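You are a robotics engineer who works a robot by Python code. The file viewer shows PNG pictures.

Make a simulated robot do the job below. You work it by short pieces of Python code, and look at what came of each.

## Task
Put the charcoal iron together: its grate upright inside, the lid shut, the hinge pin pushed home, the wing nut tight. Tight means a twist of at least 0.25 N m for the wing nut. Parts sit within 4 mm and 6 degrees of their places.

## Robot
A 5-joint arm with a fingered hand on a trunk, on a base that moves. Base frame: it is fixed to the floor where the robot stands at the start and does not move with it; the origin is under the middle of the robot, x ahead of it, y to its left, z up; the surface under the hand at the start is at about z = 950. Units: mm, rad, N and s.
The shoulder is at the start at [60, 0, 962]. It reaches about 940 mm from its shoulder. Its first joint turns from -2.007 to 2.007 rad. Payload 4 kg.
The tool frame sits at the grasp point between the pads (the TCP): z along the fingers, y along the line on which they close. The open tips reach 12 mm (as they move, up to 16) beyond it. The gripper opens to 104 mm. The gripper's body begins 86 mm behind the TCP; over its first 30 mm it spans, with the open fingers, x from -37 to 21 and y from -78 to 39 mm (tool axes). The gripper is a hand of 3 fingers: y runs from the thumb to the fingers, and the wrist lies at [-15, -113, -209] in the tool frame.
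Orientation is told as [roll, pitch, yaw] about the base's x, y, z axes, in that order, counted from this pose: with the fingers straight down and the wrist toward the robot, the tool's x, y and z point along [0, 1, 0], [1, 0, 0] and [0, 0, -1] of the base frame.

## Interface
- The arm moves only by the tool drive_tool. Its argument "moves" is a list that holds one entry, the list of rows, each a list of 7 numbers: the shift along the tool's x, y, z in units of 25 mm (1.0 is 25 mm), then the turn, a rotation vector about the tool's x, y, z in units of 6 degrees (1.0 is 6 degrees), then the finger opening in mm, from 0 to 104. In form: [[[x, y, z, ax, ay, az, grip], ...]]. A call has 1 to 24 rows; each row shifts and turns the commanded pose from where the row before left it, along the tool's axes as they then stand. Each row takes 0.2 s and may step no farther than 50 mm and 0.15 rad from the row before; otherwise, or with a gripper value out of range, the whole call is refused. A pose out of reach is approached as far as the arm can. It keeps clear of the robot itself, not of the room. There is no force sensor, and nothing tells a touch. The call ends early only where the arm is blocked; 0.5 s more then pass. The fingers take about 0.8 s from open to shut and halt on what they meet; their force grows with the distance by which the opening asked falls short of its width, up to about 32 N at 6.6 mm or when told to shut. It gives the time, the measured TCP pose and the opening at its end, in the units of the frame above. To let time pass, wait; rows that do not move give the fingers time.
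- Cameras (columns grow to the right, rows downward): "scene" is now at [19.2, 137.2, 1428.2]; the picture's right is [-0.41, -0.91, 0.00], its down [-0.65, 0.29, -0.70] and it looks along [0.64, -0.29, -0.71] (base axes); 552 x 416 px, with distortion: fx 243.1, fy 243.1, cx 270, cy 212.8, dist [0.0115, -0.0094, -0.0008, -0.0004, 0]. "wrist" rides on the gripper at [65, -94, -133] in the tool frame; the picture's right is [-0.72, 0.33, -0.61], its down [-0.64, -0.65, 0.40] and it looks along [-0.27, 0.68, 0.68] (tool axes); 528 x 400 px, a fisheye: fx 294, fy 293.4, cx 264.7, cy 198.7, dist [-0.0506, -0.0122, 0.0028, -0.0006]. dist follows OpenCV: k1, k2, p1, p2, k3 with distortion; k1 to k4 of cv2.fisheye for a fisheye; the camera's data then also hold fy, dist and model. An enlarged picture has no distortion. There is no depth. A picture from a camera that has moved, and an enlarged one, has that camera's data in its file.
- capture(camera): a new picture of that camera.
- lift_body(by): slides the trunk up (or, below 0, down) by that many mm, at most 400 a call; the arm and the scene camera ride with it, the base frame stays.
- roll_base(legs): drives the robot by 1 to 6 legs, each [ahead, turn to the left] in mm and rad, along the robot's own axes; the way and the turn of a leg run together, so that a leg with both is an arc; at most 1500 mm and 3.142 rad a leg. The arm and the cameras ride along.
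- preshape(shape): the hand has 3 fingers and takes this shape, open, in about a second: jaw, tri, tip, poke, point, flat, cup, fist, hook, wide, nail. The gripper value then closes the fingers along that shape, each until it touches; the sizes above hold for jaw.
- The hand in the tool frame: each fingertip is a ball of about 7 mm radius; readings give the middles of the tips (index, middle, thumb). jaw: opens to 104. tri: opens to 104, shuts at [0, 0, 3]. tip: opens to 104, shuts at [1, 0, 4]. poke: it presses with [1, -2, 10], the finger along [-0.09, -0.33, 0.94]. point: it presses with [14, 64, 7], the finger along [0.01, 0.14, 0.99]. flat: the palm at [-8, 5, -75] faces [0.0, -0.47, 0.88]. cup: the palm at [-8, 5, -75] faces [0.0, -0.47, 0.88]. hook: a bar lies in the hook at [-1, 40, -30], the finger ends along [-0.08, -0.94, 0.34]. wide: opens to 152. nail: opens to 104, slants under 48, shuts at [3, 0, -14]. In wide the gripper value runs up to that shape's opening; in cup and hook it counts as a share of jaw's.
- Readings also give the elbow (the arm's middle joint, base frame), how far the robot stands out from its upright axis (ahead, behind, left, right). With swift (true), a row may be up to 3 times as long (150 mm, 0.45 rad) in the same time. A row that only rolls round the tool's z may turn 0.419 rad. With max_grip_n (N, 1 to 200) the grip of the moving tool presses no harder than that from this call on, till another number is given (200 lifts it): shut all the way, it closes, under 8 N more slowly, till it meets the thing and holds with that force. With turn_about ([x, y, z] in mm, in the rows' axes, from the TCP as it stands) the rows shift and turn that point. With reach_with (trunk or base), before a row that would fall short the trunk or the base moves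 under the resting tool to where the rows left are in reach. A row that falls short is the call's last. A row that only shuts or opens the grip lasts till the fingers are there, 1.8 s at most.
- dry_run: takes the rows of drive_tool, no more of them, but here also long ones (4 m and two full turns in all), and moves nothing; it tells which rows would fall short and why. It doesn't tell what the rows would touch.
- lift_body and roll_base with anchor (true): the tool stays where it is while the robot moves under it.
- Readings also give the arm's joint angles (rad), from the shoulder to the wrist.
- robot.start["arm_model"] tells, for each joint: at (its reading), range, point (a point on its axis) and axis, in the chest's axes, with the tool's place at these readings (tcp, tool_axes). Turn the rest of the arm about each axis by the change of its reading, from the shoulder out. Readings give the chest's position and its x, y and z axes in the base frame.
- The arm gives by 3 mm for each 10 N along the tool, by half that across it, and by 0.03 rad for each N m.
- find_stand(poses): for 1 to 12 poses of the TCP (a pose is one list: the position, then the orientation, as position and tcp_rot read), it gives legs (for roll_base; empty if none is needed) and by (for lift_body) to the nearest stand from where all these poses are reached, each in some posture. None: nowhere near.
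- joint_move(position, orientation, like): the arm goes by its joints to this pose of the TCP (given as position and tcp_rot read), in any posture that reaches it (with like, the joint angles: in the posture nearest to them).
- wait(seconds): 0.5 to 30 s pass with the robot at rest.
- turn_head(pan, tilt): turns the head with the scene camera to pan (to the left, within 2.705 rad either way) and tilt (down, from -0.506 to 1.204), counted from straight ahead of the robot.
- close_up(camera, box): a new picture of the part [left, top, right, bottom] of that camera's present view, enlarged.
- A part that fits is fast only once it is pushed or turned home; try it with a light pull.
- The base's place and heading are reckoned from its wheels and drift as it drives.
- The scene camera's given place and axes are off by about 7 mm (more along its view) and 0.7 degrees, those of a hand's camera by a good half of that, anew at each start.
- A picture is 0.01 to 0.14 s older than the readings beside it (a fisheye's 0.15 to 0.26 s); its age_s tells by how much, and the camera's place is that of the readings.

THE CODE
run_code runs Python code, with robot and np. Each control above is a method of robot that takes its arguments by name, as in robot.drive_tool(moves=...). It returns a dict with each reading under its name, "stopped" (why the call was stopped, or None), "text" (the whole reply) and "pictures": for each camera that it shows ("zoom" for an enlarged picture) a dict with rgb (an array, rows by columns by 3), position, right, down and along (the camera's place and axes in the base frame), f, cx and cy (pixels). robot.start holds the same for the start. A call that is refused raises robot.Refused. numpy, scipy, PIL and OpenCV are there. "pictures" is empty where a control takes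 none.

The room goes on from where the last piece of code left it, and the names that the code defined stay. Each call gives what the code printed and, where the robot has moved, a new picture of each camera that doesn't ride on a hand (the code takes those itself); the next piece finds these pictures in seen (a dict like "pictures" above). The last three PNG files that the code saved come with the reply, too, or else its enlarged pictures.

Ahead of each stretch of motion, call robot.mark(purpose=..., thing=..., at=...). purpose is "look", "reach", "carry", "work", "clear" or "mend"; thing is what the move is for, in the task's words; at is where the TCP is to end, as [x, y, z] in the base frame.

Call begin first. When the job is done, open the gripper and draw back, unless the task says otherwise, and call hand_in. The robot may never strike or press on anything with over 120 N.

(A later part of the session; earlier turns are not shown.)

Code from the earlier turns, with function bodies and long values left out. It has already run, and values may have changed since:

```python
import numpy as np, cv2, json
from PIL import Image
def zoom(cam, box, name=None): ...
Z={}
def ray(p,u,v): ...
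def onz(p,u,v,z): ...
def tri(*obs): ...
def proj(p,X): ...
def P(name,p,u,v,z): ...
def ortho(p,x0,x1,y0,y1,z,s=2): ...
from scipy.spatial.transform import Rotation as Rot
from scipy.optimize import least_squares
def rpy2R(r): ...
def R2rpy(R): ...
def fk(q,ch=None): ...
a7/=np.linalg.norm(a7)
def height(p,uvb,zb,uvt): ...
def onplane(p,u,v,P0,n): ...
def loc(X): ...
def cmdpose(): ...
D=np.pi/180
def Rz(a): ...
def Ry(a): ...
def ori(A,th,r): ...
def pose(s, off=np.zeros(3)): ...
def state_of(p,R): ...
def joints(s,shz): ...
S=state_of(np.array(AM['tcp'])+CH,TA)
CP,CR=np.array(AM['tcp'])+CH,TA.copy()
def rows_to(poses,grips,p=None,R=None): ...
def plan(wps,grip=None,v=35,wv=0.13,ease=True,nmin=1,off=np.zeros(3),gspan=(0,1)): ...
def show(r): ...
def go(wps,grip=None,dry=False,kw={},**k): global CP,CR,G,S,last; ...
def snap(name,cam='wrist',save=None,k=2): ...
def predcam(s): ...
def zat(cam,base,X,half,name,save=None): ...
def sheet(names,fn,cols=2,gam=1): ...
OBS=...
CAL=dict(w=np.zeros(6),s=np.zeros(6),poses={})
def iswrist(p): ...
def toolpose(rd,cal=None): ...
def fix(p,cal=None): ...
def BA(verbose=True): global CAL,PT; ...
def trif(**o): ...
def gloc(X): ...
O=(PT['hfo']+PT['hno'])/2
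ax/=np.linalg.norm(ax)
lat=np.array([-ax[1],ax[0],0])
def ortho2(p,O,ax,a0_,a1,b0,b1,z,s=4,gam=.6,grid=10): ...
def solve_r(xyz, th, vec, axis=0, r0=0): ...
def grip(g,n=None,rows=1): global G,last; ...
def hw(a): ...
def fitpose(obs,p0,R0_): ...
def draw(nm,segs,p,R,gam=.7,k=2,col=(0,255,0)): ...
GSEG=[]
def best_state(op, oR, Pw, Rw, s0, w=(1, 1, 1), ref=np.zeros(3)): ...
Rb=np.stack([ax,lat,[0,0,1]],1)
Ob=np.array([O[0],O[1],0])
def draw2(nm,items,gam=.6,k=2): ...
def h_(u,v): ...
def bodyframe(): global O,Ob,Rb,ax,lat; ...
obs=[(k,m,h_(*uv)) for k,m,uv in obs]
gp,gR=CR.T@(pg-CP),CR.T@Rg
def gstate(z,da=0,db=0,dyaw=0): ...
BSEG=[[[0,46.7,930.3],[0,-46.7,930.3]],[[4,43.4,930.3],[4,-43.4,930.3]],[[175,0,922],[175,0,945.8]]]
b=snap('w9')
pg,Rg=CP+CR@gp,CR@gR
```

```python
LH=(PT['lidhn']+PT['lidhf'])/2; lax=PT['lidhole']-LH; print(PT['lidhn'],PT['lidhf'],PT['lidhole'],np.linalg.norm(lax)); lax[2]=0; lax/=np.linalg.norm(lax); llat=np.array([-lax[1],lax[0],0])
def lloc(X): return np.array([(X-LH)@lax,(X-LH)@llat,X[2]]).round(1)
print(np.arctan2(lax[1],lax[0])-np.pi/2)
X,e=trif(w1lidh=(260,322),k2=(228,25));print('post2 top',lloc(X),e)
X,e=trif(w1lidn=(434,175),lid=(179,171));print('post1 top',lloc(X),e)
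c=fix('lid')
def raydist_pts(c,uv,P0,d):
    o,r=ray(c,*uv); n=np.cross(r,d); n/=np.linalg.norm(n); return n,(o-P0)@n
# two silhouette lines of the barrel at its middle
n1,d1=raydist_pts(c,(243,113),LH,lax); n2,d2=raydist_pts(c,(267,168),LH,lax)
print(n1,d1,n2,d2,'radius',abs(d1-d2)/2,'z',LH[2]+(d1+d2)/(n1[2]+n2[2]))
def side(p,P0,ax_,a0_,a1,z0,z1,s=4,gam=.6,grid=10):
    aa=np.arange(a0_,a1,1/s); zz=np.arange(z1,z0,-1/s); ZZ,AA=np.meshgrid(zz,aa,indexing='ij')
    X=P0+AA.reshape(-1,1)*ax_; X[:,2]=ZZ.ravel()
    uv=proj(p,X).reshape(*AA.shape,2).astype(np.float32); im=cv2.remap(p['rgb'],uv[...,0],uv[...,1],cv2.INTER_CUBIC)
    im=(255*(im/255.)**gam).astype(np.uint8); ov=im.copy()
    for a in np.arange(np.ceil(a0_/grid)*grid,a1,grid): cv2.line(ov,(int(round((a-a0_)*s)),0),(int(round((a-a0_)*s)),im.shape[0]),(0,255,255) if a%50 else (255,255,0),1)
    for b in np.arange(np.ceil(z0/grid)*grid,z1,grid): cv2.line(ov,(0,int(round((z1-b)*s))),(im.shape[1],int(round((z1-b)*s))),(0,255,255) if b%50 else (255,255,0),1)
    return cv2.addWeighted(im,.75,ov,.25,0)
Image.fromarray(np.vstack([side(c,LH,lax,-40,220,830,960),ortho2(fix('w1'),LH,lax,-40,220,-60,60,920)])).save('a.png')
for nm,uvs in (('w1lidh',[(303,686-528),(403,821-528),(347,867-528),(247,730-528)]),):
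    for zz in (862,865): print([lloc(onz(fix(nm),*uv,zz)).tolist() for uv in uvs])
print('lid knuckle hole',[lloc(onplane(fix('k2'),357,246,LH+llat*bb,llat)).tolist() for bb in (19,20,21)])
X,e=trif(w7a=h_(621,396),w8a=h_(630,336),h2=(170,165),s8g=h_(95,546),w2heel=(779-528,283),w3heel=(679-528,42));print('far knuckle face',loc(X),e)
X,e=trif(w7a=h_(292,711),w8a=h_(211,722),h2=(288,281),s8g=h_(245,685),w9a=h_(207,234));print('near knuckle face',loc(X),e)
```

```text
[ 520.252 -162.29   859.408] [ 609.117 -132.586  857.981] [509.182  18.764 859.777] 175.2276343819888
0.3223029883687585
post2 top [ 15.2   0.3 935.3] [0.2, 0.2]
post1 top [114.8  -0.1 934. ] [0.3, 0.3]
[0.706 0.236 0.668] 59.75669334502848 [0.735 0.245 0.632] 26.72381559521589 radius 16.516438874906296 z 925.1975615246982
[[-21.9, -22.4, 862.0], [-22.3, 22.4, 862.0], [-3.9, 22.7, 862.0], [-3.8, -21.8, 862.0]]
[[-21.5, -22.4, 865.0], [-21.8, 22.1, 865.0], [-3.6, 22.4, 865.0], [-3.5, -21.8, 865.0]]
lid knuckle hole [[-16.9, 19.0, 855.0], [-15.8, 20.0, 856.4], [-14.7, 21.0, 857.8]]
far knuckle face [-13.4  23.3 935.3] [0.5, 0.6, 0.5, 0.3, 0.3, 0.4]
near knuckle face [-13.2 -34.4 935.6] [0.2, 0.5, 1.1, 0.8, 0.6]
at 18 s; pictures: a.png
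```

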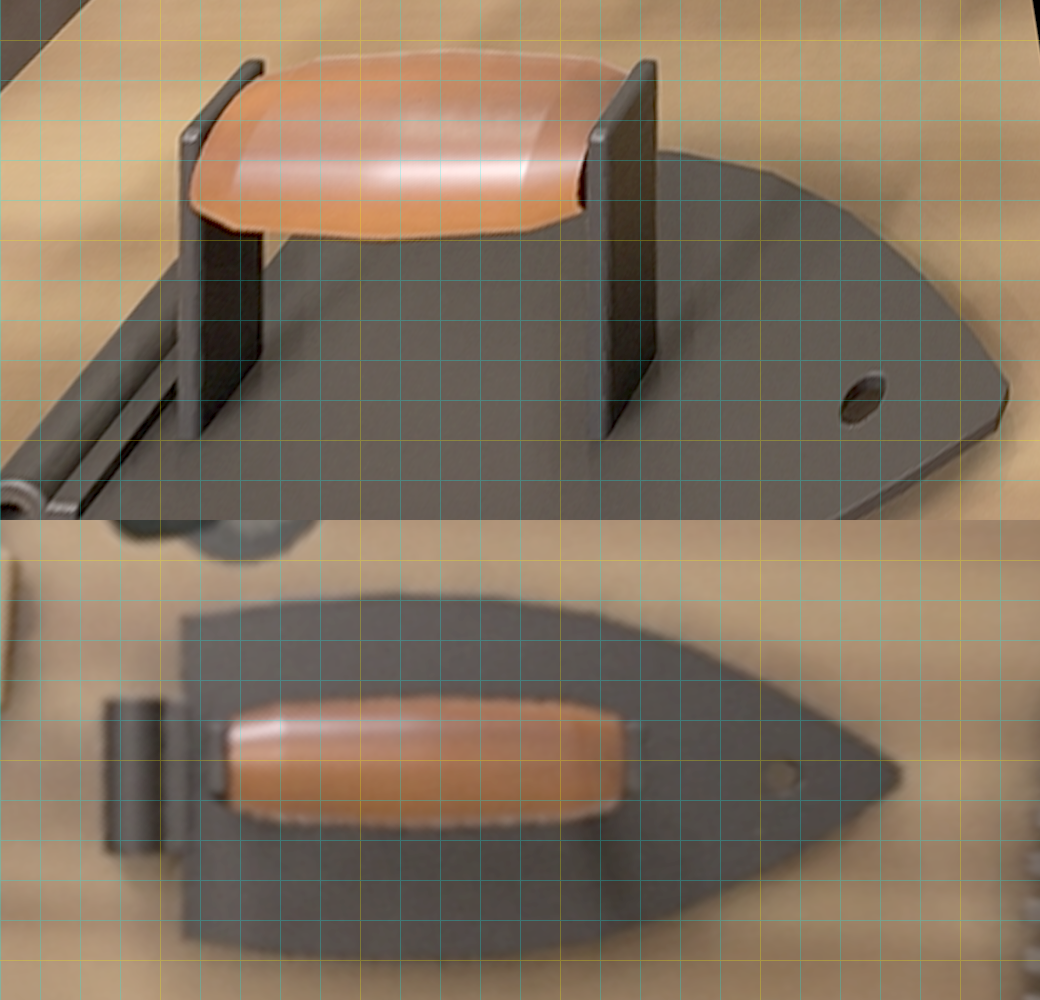

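```python
robot.mark(purpose='clear',thing='grate',at=[692,12,975])
grip(20)
go([[S[0]-1,S[1],935,S[3],S[4]],[S[0]-6,S[1]-3,975,S[3]+.03,S[4]]],grip=28,v=25,gspan=(.5,1),kw=dict(max_grip_n=200))
b=snap('w10'); zat('wrist',b,[690,30,890],110,'w10a');zat('scene',robot.capture(camera='scene')['pictures']['scene'],[700,15,920],34,'s10g')
Hc=LH+67*lax; Hc[2]=924.5
rl=solve_r(Hc,90*D,lax,1,-.45); p,R,A=pose([*Hc,90*D,rl]); print(Hc,rl,R.T); zl=R[:,2]
robot.mark(purpose='reach',thing='lid',at=Hc.round().tolist())
pre=Hc-32*zl
go([[630,-35,990,76*D,-.4],[*pre,90*D,rl]],grip=64,v=28,gspan=(0,.6))
b=snap('w11',save='b.png'); zat('wrist',b,Hc,100,'w11a');zat('scene',robot.capture(camera='scene')['pictures']['scene'],Hc,46,'s11g')
sheet(['w10a','s10g','w11a','s11g'],'a.png',gam=.7)
```

```text
stopped None t 19.1 pos [692.9, 13.5, 897.1] rot [-0.173, 0.074, 0.265] w 20.8 chest [-1.0, -1.2, 961.6] q [-0.017, 0.517, 0.0, 1.517, 0.0, 0.517, -0.312]
  err [-2.5 -0.9 -0.2] [ 0.002 -0.002 -0.003] tips [[6.0, 17.7, 4.0], [-10.7, 17.8, 3.9], [0.5, -17.2, 2.6]]
stopped None t 20.7 pos [689.4, 11.3, 976.1] rot [-0.171, 0.101, 0.266] w 28.0 chest [1.2, 0.5, 962.0] q [-0.012, 0.456, 0.0, 1.377, 0.0, 0.744, -0.319]
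  err [-0.  -0.1  1.1] [-0.003 -0.006  0.002] tips [[6.0, 20.8, 3.7], [-10.8, 20.7, 4.5], [0.1, -21.9, 3.5]]
[543.462 -83.888 924.5  ] -0.4876612644951741 [[-0.317  0.949  0.   ]
 [ 0.758  0.253 -0.602]
 [-0.571 -0.191 -0.799]]
stopped None t 22.6 pos [562.8, -79.0, 949.8] rot [-0.001, 0.647, 0.339] w 62.6 chest [1.0, 0.4, 962.0] q [0.15, 0.497, 0.0, 1.339, 0.0, 1.306, -0.487]
  err [ 1.1 -1.2 -0.3] [-0.001  0.001 -0.   ] tips [[5.1, 38.4, 4.1], [-11.5, 38.9, 4.7], [-0.2, -39.8, 3.5]]
a.png [('w10a', (528, 528), 524.8), ('s10g', (417, 552), 1976.0), ('w11a', (528, 528), 649.4), ('s11g', (417, 552), 1460.2)]
at 23 s; pictures: scene, b.png, a.png
```

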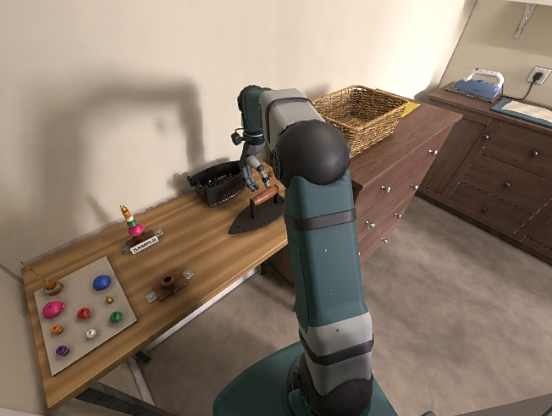

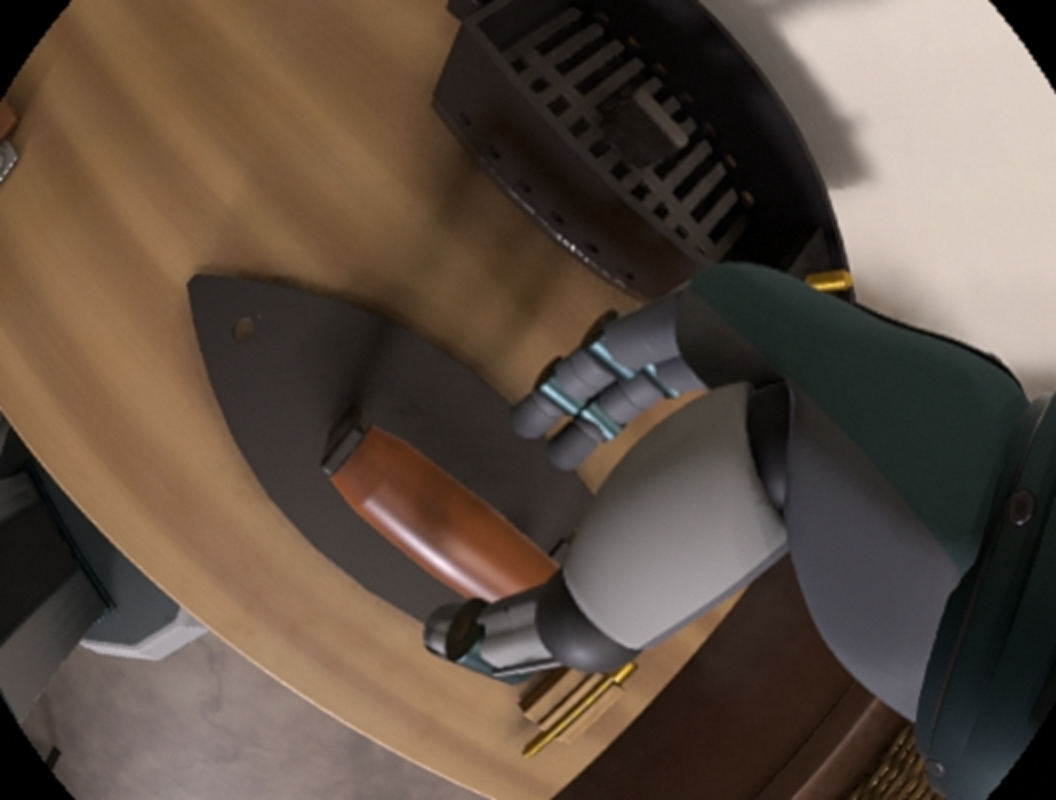

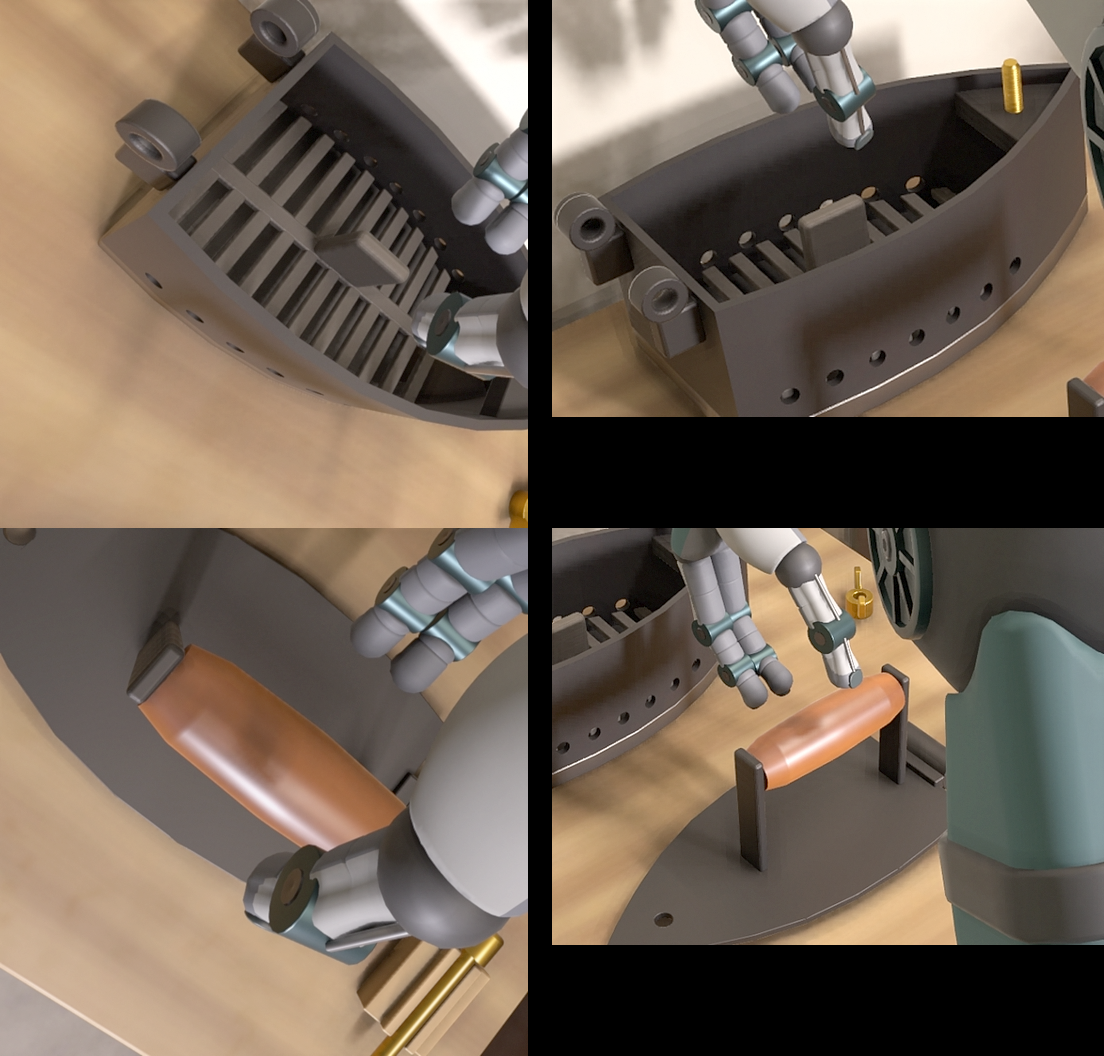

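```python
zat('wrist',Z['w11'],[540,-228,866],50,'w11pin'); zat('wrist',Z['w11'],[520,0,880],60,'w11n')
LO=np.array([[0,46.7],[30,52],[60,54],[90,52.5],[120,46],[150,35],[180,19],[210,3]])
circ=lambda c,r,u,v:[list(np.array(c)+r*np.cos(t)*np.array(u)+r*np.sin(t)*np.array(v)) for t in np.linspace(0,2*np.pi,25)]
LSEG=[[[0,46.7,0],[0,-46.7,0]],[[210.5,3,0],[210.5,-3,0]],circ([175,0,0],5,[1,0,0],[0,1,0]),[[112.3,-10,75.3],[112.3,10,75.3],[117.5,10,75.3],[117.5,-10,75.3],[112.3,-10,75.3]],[[12.6,-10,75.3],[12.6,10,75.3],[17.8,10,75.3],[17.8,-10,75.3],[12.6,-10,75.3]],circ([-13.3,22.2,0],10,[1,0,0],[0,0,1]),circ([-13.3,-22.2,0],10,[1,0,0],[0,0,1])]
Rl=np.stack([lax,llat,[0,0,1]],1); pl=np.array([LH[0],LH[1],859.2])
Image.fromarray(draw2('w10a',[(GSEG,Ob+6.3*ax+[0,0,871],Rb,(0,255,0)),(BSEG,Ob,Rb,(255,0,0))])).save('a.png')
Image.fromarray(draw2('w11n',[(LSEG,pl,Rl,(0,255,0))])).save('b.png')
Image.fromarray(draw2('w11pin',[])).save('c.png')
```

```text
at 23 s; pictures: a.png, b.png, c.png
```

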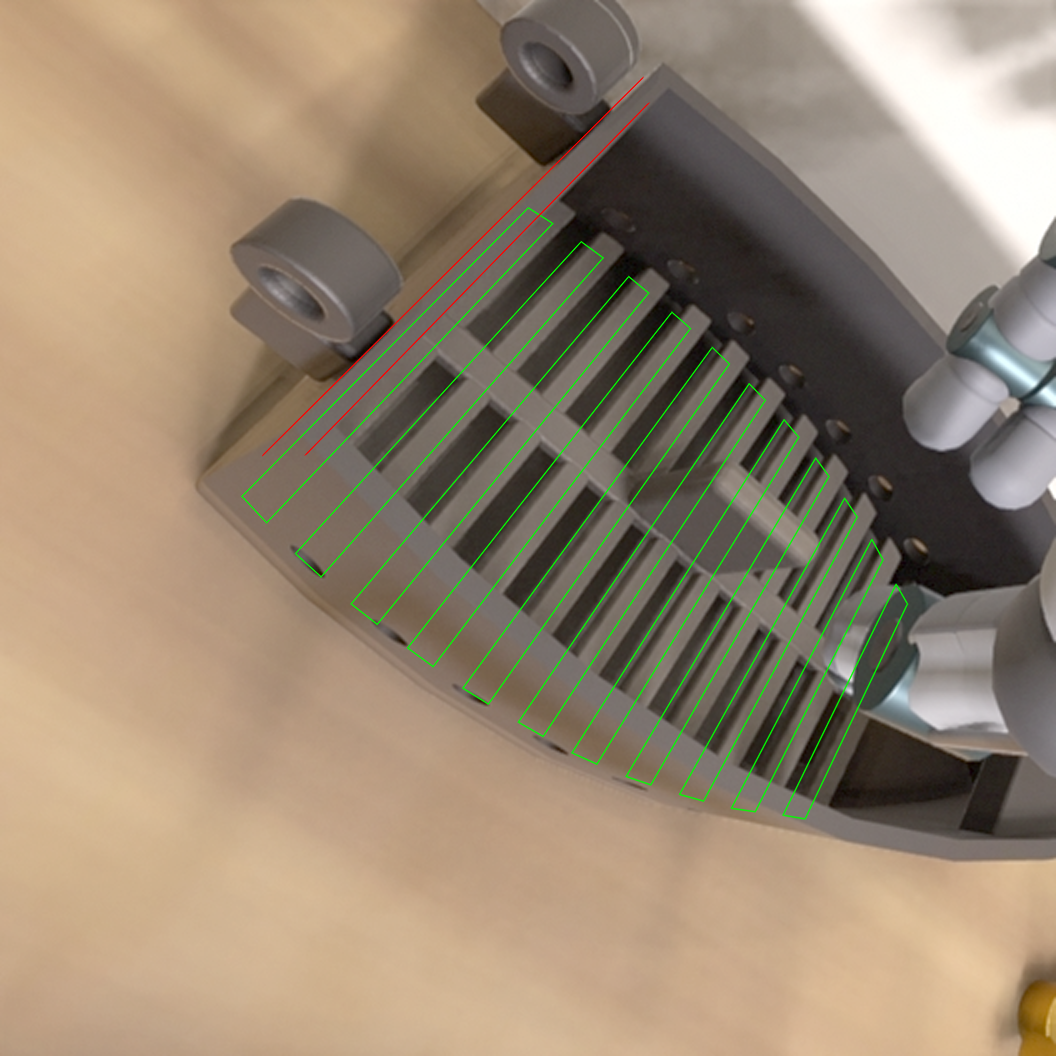

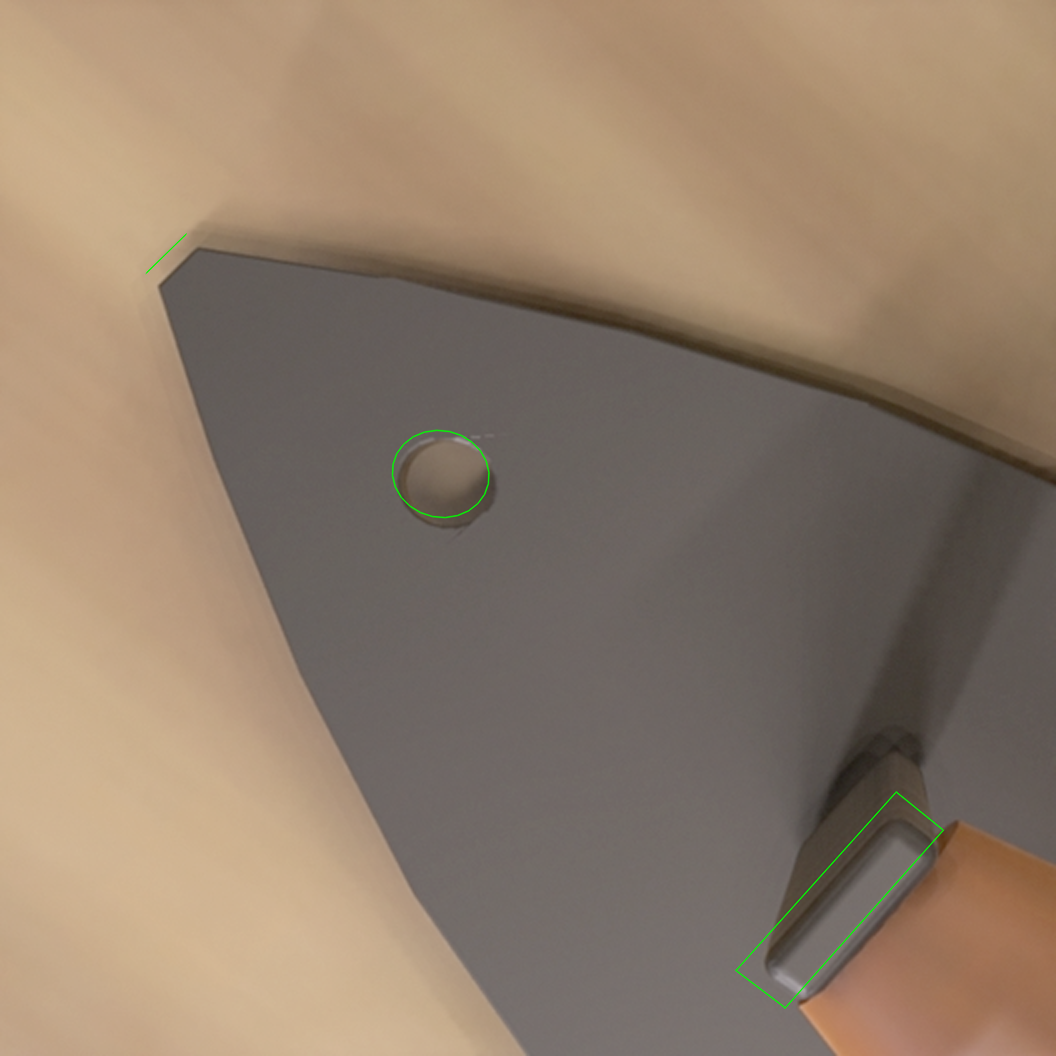

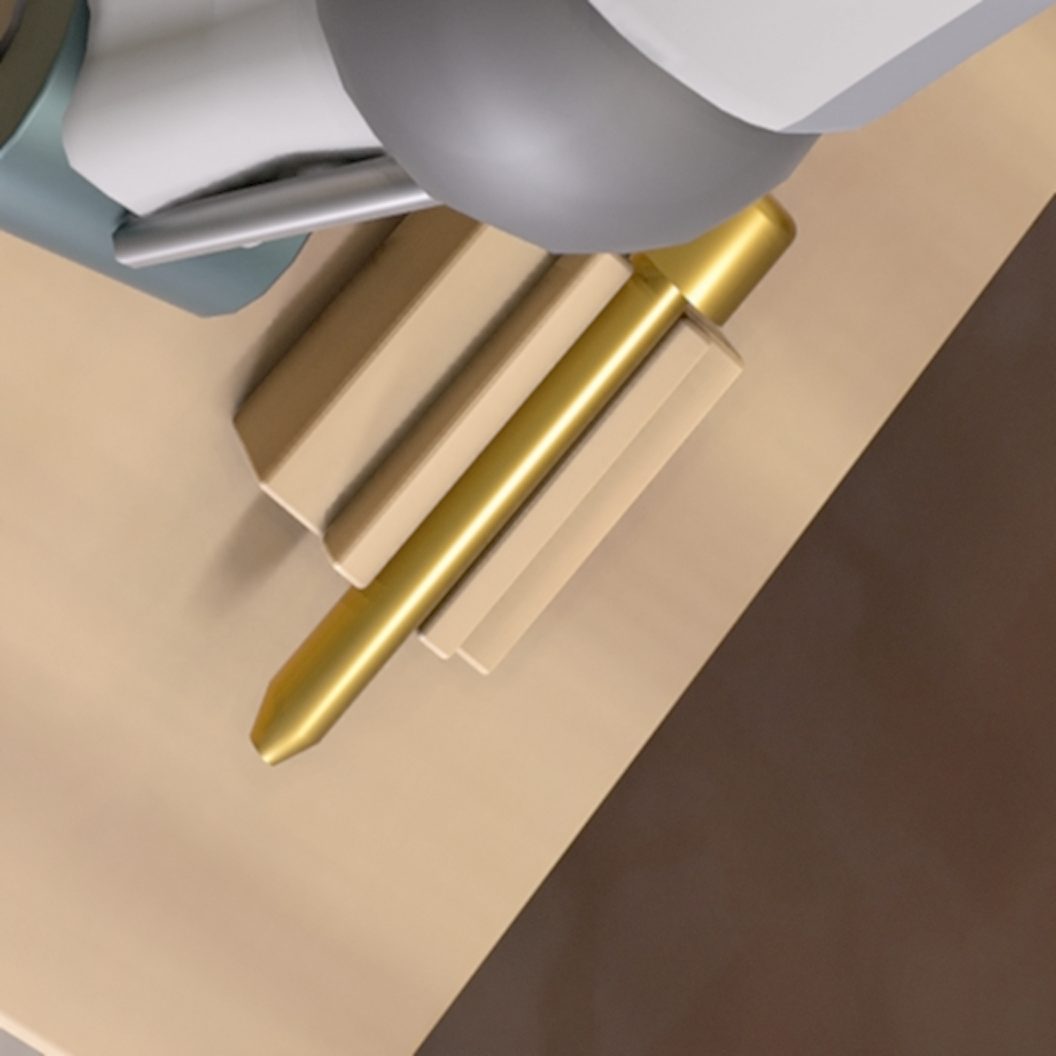

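```python
print(last['text'])
sc=robot.capture(camera='scene')['pictures']['scene']; print(sc['position'],sc['right'],sc['along'])
Z['body_b']=zoom('scene',[180,148,272,217]); Z['h2b']=zoom('scene',[183,168,217,200]); Z['gr_b']=zoom('scene',[155,205,247,274])
def cmp(a,b): return np.dstack([cv2.cvtColor(Z[a]['rgb'],cv2.COLOR_RGB2GRAY),cv2.cvtColor(Z[b]['rgb'],cv2.COLOR_RGB2GRAY),cv2.cvtColor(Z[b]['rgb'],cv2.COLOR_RGB2GRAY)])
im=np.vstack([np.hstack([cmp('body','body_b'),cmp('h2','h2b')]),np.hstack([cmp('grate','gr_b'),Z['h2b']['rgb']])])
Image.fromarray((255*(im/255.)**.6).astype(np.uint8)).save('a.png')
Image.fromarray(draw2('s10g',[(GSEG,Ob+6.3*ax+[0,0,871],Rb,(0,255,0)),(BSEG,Ob,Rb,(255,0,0))])).save('b.png')
```

```text
time: 22.6
position: [562.8, -79.0, 949.8]
tcp_rot: [-0.001, 0.647, 0.339]
width: 62.6
shape: jaw
fingertips: [[5.1, 38.4, 4.1], [-11.5, 38.9, 4.7], [-0.2, -39.8, 3.5]]
joint angles: [0.15, 0.497, 0.0, 1.339, 0.0, 1.306, -0.487]
elbow: [251.7, -30.1, 1242.7]
joints allow a turn about the tool's z of: [0.0, 0.0]
trunk travel left (down, up): [-475.0, 515.0]
robot x, y, heading: [0.3, -0.6, -0.003]
stands out: [651.0, 286.0, 326.0, 326.0]
chest position: [1.0, 0.4, 962.0]
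chest axes: [[1.0, 0.0, 0.0001], [0.0, 1.0, 0.0], [-0.0001, 0.0, 1.0]]
head pan, tilt: [-0.424, 0.791]
[  19.1  137.2 1428.2] [-0.411 -0.912  0.   ] [ 0.641 -0.289 -0.711]
at 23 s; pictures: a.png, b.png
```

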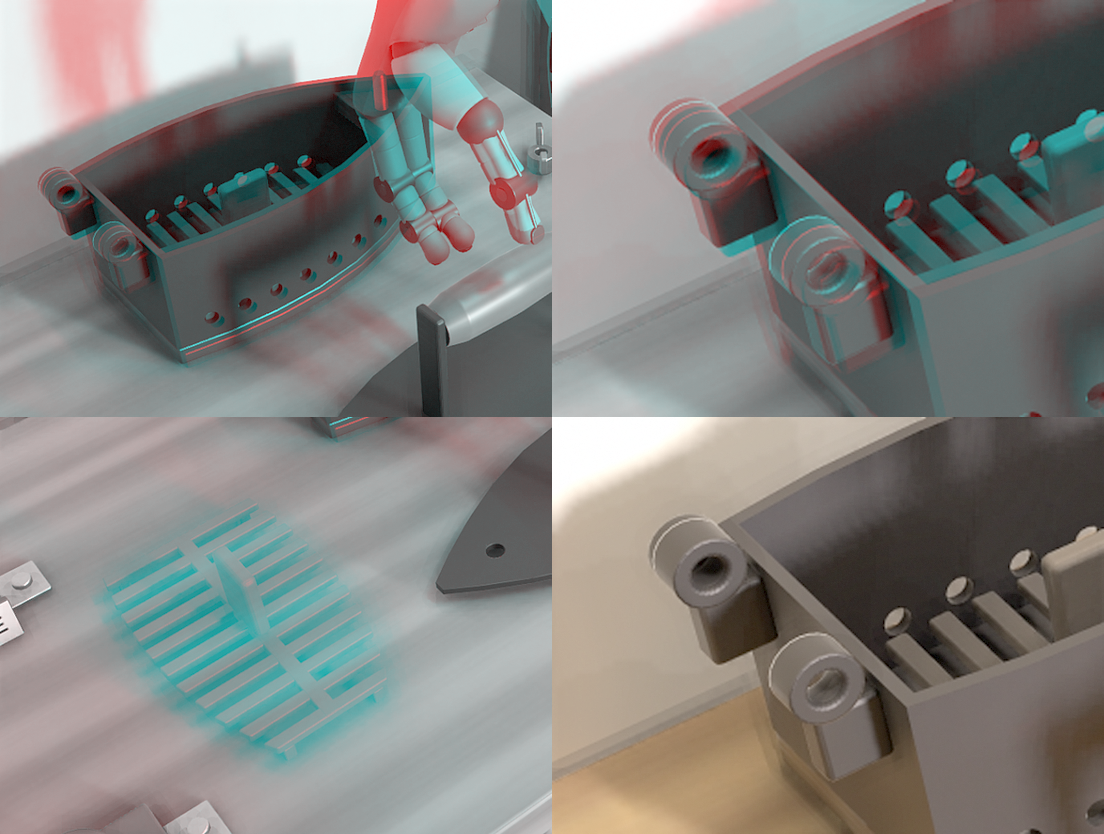

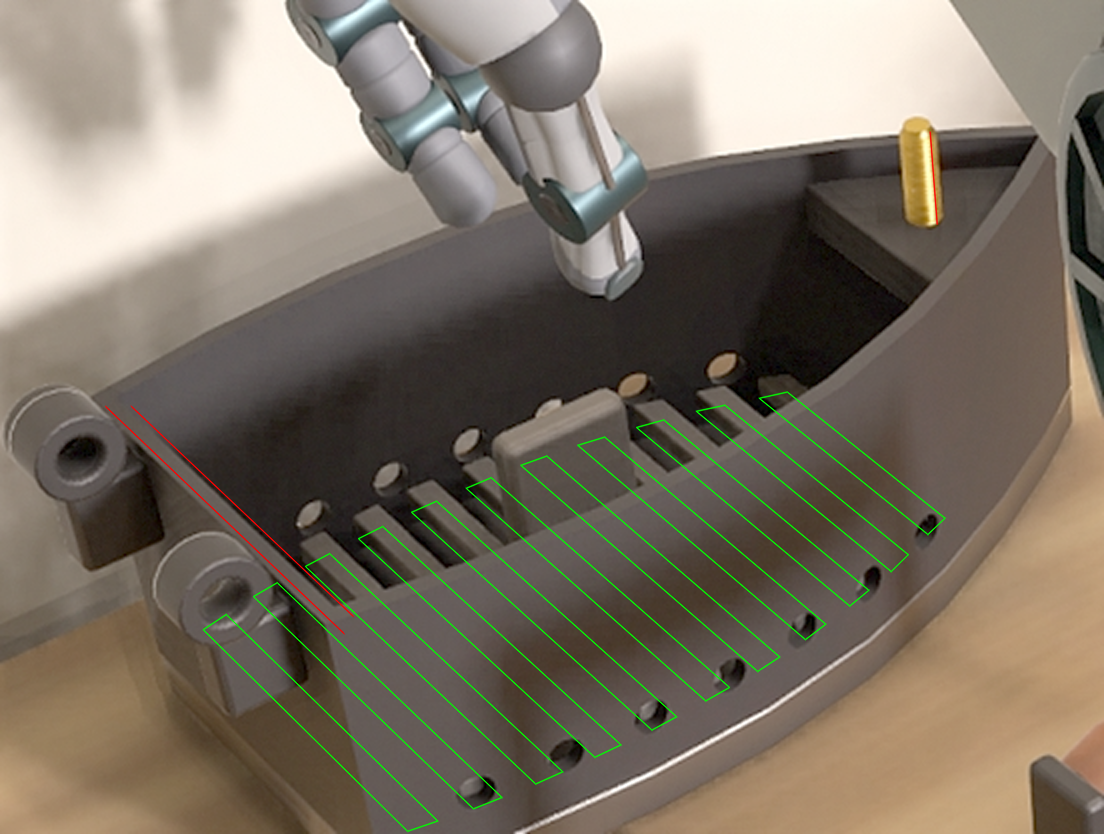

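```python
BM=dict(hfo=(0,46.7,930.3),hno=(0,-46.7,930.3),stud=(175,0,945.8),kf=(-13.3,23.3,935.5),kn=(-13.3,-34.4,935.5),hnb=(0,-46.7,851.5))
def fitplanar(obs,p0,R0_,freez=False):
    C={k:fix(k) for k,_,_ in obs}
    def res(x): return np.concatenate([(proj(C[k],p0+[x[0],x[1],x[3]*freez]+Rz(x[2])@R0_@np.array(m,float))[0]-uv)*np.linalg.norm(p0+R0_@np.array(m,float)-C[k]['position'])/C[k]['f'] for k,m,uv in obs])
    s=least_squares(res,np.zeros(4),x_scale=[1,1,.01,1],loss='soft_l1',f_scale=.7); print('res mm',res(s.x).round(1),'x',s.x)
    return p0+[s.x[0],s.x[1],s.x[3]*freez],Rz(s.x[2])@R0_
obs=[('w10a','hfo',(664,63)),('w10a','hnb',(197,486)),('w10a','kf',(546,67)),('w10a','kn',(291,292)),('s10g','stud',(917,123)),('s10g','hno',(326,621)),('s10g','kf',(80,458)),('s10g','kn',(226,595)),('w11','stud',(845,280))]
Ob,Rb=fitplanar([(k,BM[m],h_(*uv)) for k,m,uv in obs],Ob,Rb); ax,lat=Rb[:,0],Rb[:,1]; O=Ob.copy(); print(Ob,np.arctan2(lat[1],lat[0]))
obs=[('w10a',(13.8*i,hw(13.8*i),0),uv) for i,uv in zip(range(1,10),[(603,232),(650,268),(693,305),(732,340),(769,377),(802,415),(833,454),(863,494),(890,537)])]
obs+=[('s10g',(13.8*i,hw(13.8*i),0),uv) for i,uv in zip((2,3,4,8,9,10),[(300,543),(354,512),(408,488),(633,408),(696,391),(758,379)])]
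obs+=[('w10a',(57,0,40),(727,468)),('w10a',(84,0,40),(812,545)),('s10g',(57,0,40),(503,437)),('s10g',(84,0,40),(614,396))]
pg,Rg=fitpose([(k,m,h_(*uv)) for k,m,uv in obs],Ob+6.3*ax+[0,0,873],Rb)
print('in body',Rb.T@(pg-Ob),Rb.T@(pg+Rg@[144.3,0,0]-Ob),Rot.from_matrix(Rb.T@Rg).as_rotvec()/D)
```

```text
res mm [-0.3  0.2 -1.2 -0.6  0.1 -0.1 -0.4 -0.3  0.8  0.1  0.2 -0.4  0.9 -1.6  0.4 -0.1  2.6 -1.3] x [ 5.646  1.411 -0.012  0.   ]
[677.809  87.454   0.   ] 0.28564701401911036
res [ 0.9  0.   0.4 -0.1 -0.1 -0.4  0.  -0.  -0.5 -0.  -0.  -0.7 -0.2 -0.8 -1.1 -0.5 -1.3 -1.2  0.8 -1.1  0.6  1.   0.5  0.2  1.2 -0.7 -0.2  0.   0.4
 -0.2 -1.2  0.2  0.5  1.6 -0.4  0.8 -0.8 -3.2]
in body [  7.562  -1.209 875.078] [151.86   -1.693 874.519] [-0.823  0.223 -0.191]
at 23 s; pictures: none, as the robot has not moved
```

```python
go([[*(Hc+0.5*zl),90*D,rl]],grip=52,v=16,gspan=(.4,1))
grip(0)
b=snap('w12'); zat('wrist',b,Hc,100,'w12a');zat('scene',robot.capture(camera='scene')['pictures']['scene'],Hc,40,'s12g')
sheet(['w12a','s12g'],'a.png',gam=.7)
```

```text
stopped None t 23.9 pos [542.8, -84.5, 924.0] rot [0.0, 0.646, 0.329] w 51.4 chest [1.1, 0.5, 962.0] q [0.168, 0.457, 0.0, 1.477, 0.0, 1.208, -0.494]
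  err [-0.4 -0.5 -0.1] [-0.     0.     0.007] tips [[5.5, 31.9, 3.8], [-10.9, 32.8, 4.4], [-0.1, -34.2, 3.4]]
stopped None t 26.1 pos [541.9, -84.8, 921.5] rot [0.0, 0.646, 0.328] w 22.9 chest [1.2, 0.4, 962.0] q [0.168, 0.456, 0.0, 1.482, 0.0, 1.204, -0.496]
  err [-1.3 -0.8 -2.6] [-0.     0.     0.006] tips [[4.3, 19.7, 4.1], [-10.9, 20.5, 3.1], [-0.6, -15.8, 2.1]]
a.png [('w12a', (528, 528), 680.2), ('s12g', (417, 552), 1679.3)]
at 26 s; pictures: scene, a.png
```

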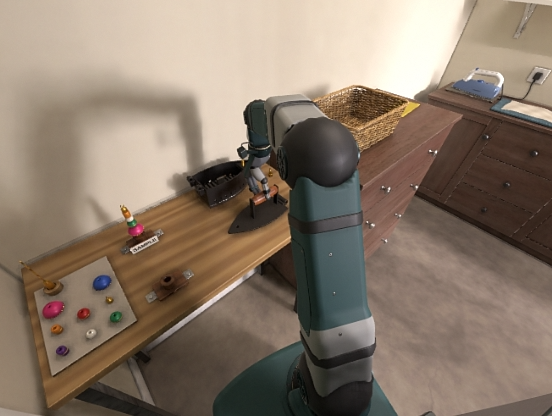

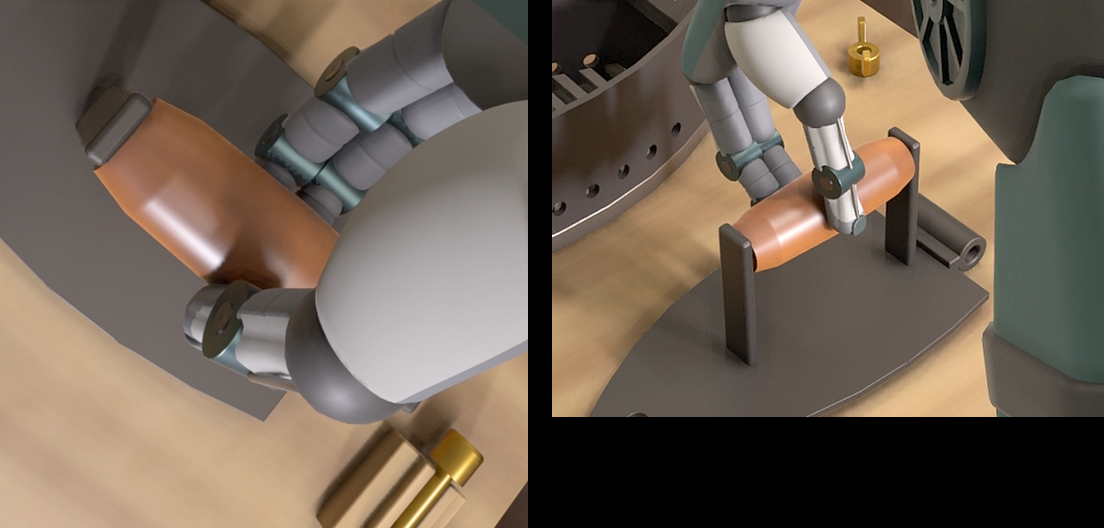

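```python
zat('wrist',b,[520,0,890],85,'w12n'); zat('scene',robot.capture(camera='scene')['pictures']['scene'],[540,-65,885],46,'s12g')
Image.fromarray(draw2('w12n',[(LSEG,pl,Rl,(0,255,0))])).save('a.png')
Image.fromarray(draw2('s12g',[(LSEG,pl,Rl,(0,255,0))])).save('b.png')
zat('wrist',b,[560,-222,866],50,'w12pin');Image.fromarray(draw2('w12pin',[])).save('c.png')
```

```text
at 26 s; pictures: a.png, b.png, c.png
```

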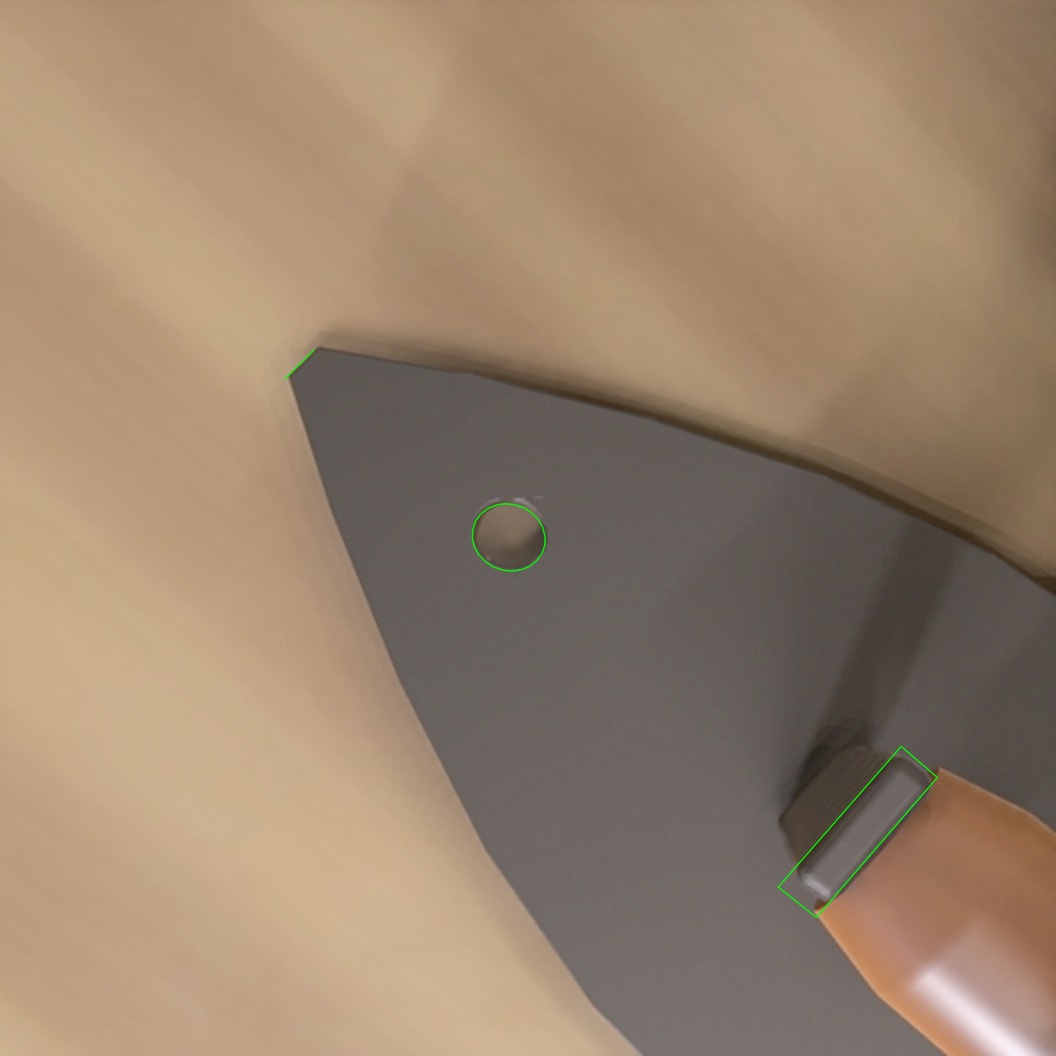

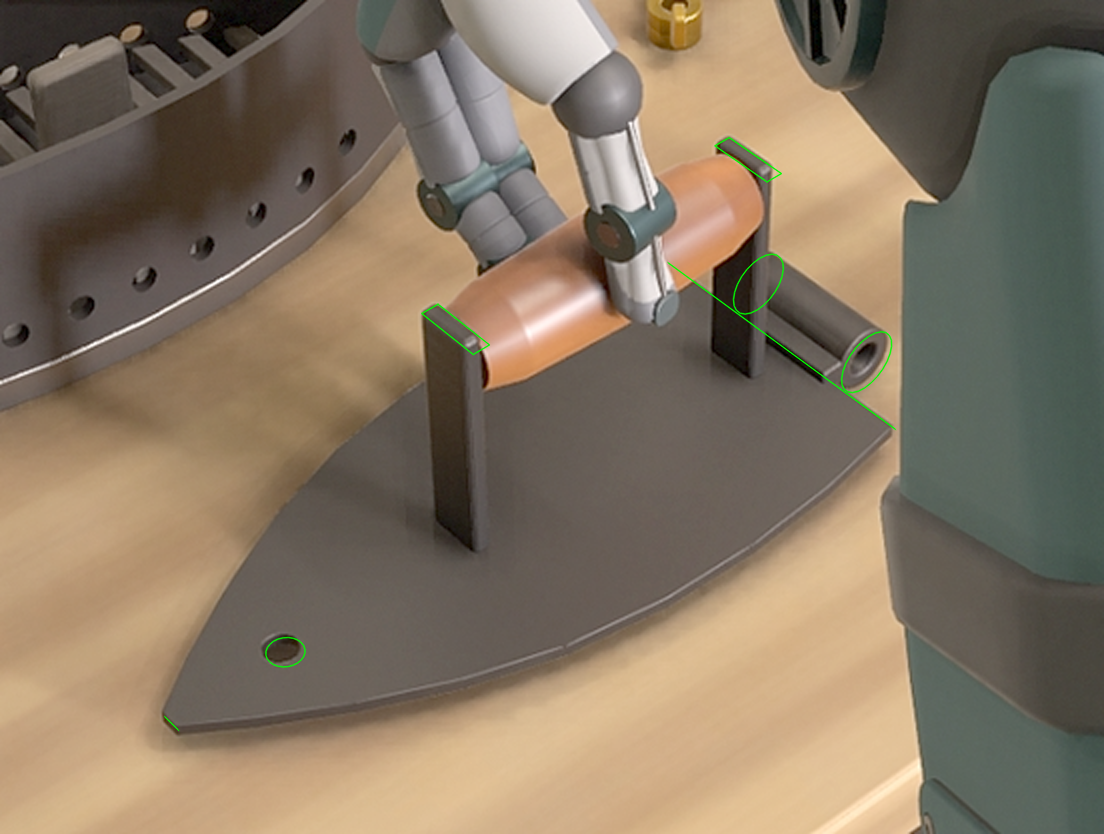

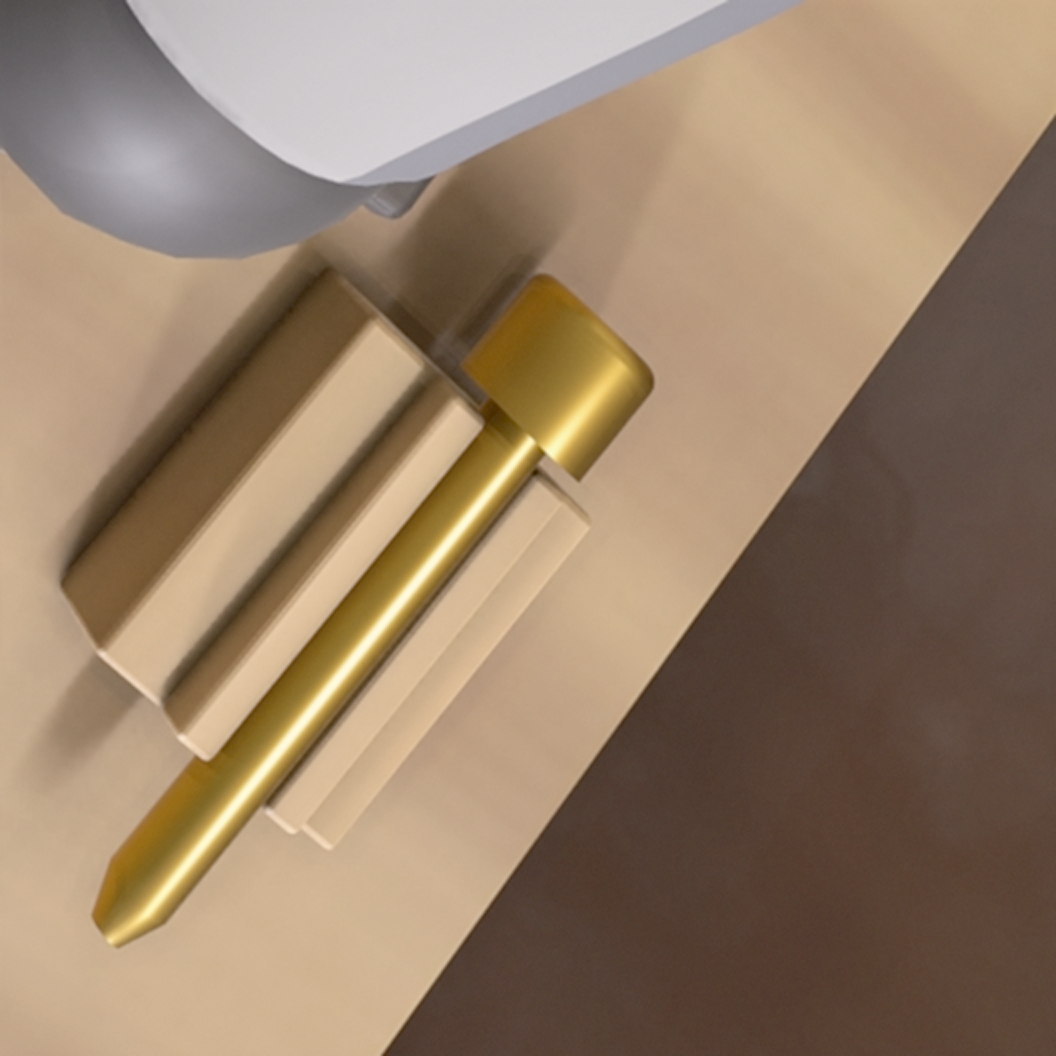

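```python
robot.mark(purpose='carry',thing='lid',at=[697,23,999])
go([[S[0]+2,S[1]+2,1010,90*D,rl]],v=22)
b=snap('w13'); zat('wrist',b,[520,0,975],85,'w13n'); zat('scene',robot.capture(camera='scene')['pictures']['scene'],[540,-65,970],52,'s13g')
pt,Rt=toolpose(Z['w12']['rd']); lp,lR=Rt.T@(pl-pt),Rt.T@Rl
pt,Rt=toolpose(last); pl2,Rl2=pt+Rt@lp,Rt@lR
Image.fromarray(draw2('w13n',[(LSEG,pl2,Rl2,(0,255,0))])).save('a.png')
Image.fromarray(draw2('s13g',[(LSEG,pl2,Rl2,(0,255,0))])).save('b.png')
```

```text
stopped None t 27.6 pos [547.1, -83.3, 1008.7] rot [0.002, 0.646, 0.33] w 22.8 chest [1.5, 0.4, 962.0] q [0.161, 0.426, 0.0, 1.281, 0.0, 1.435, -0.49]
  err [ 1.9 -1.3 -1.3] [0.001 0.001 0.002] tips [[4.3, 19.7, 4.1], [-11.5, 20.9, 4.5], [0.4, -14.7, 1.2]]
at 28 s; pictures: scene, a.png, b.png
```

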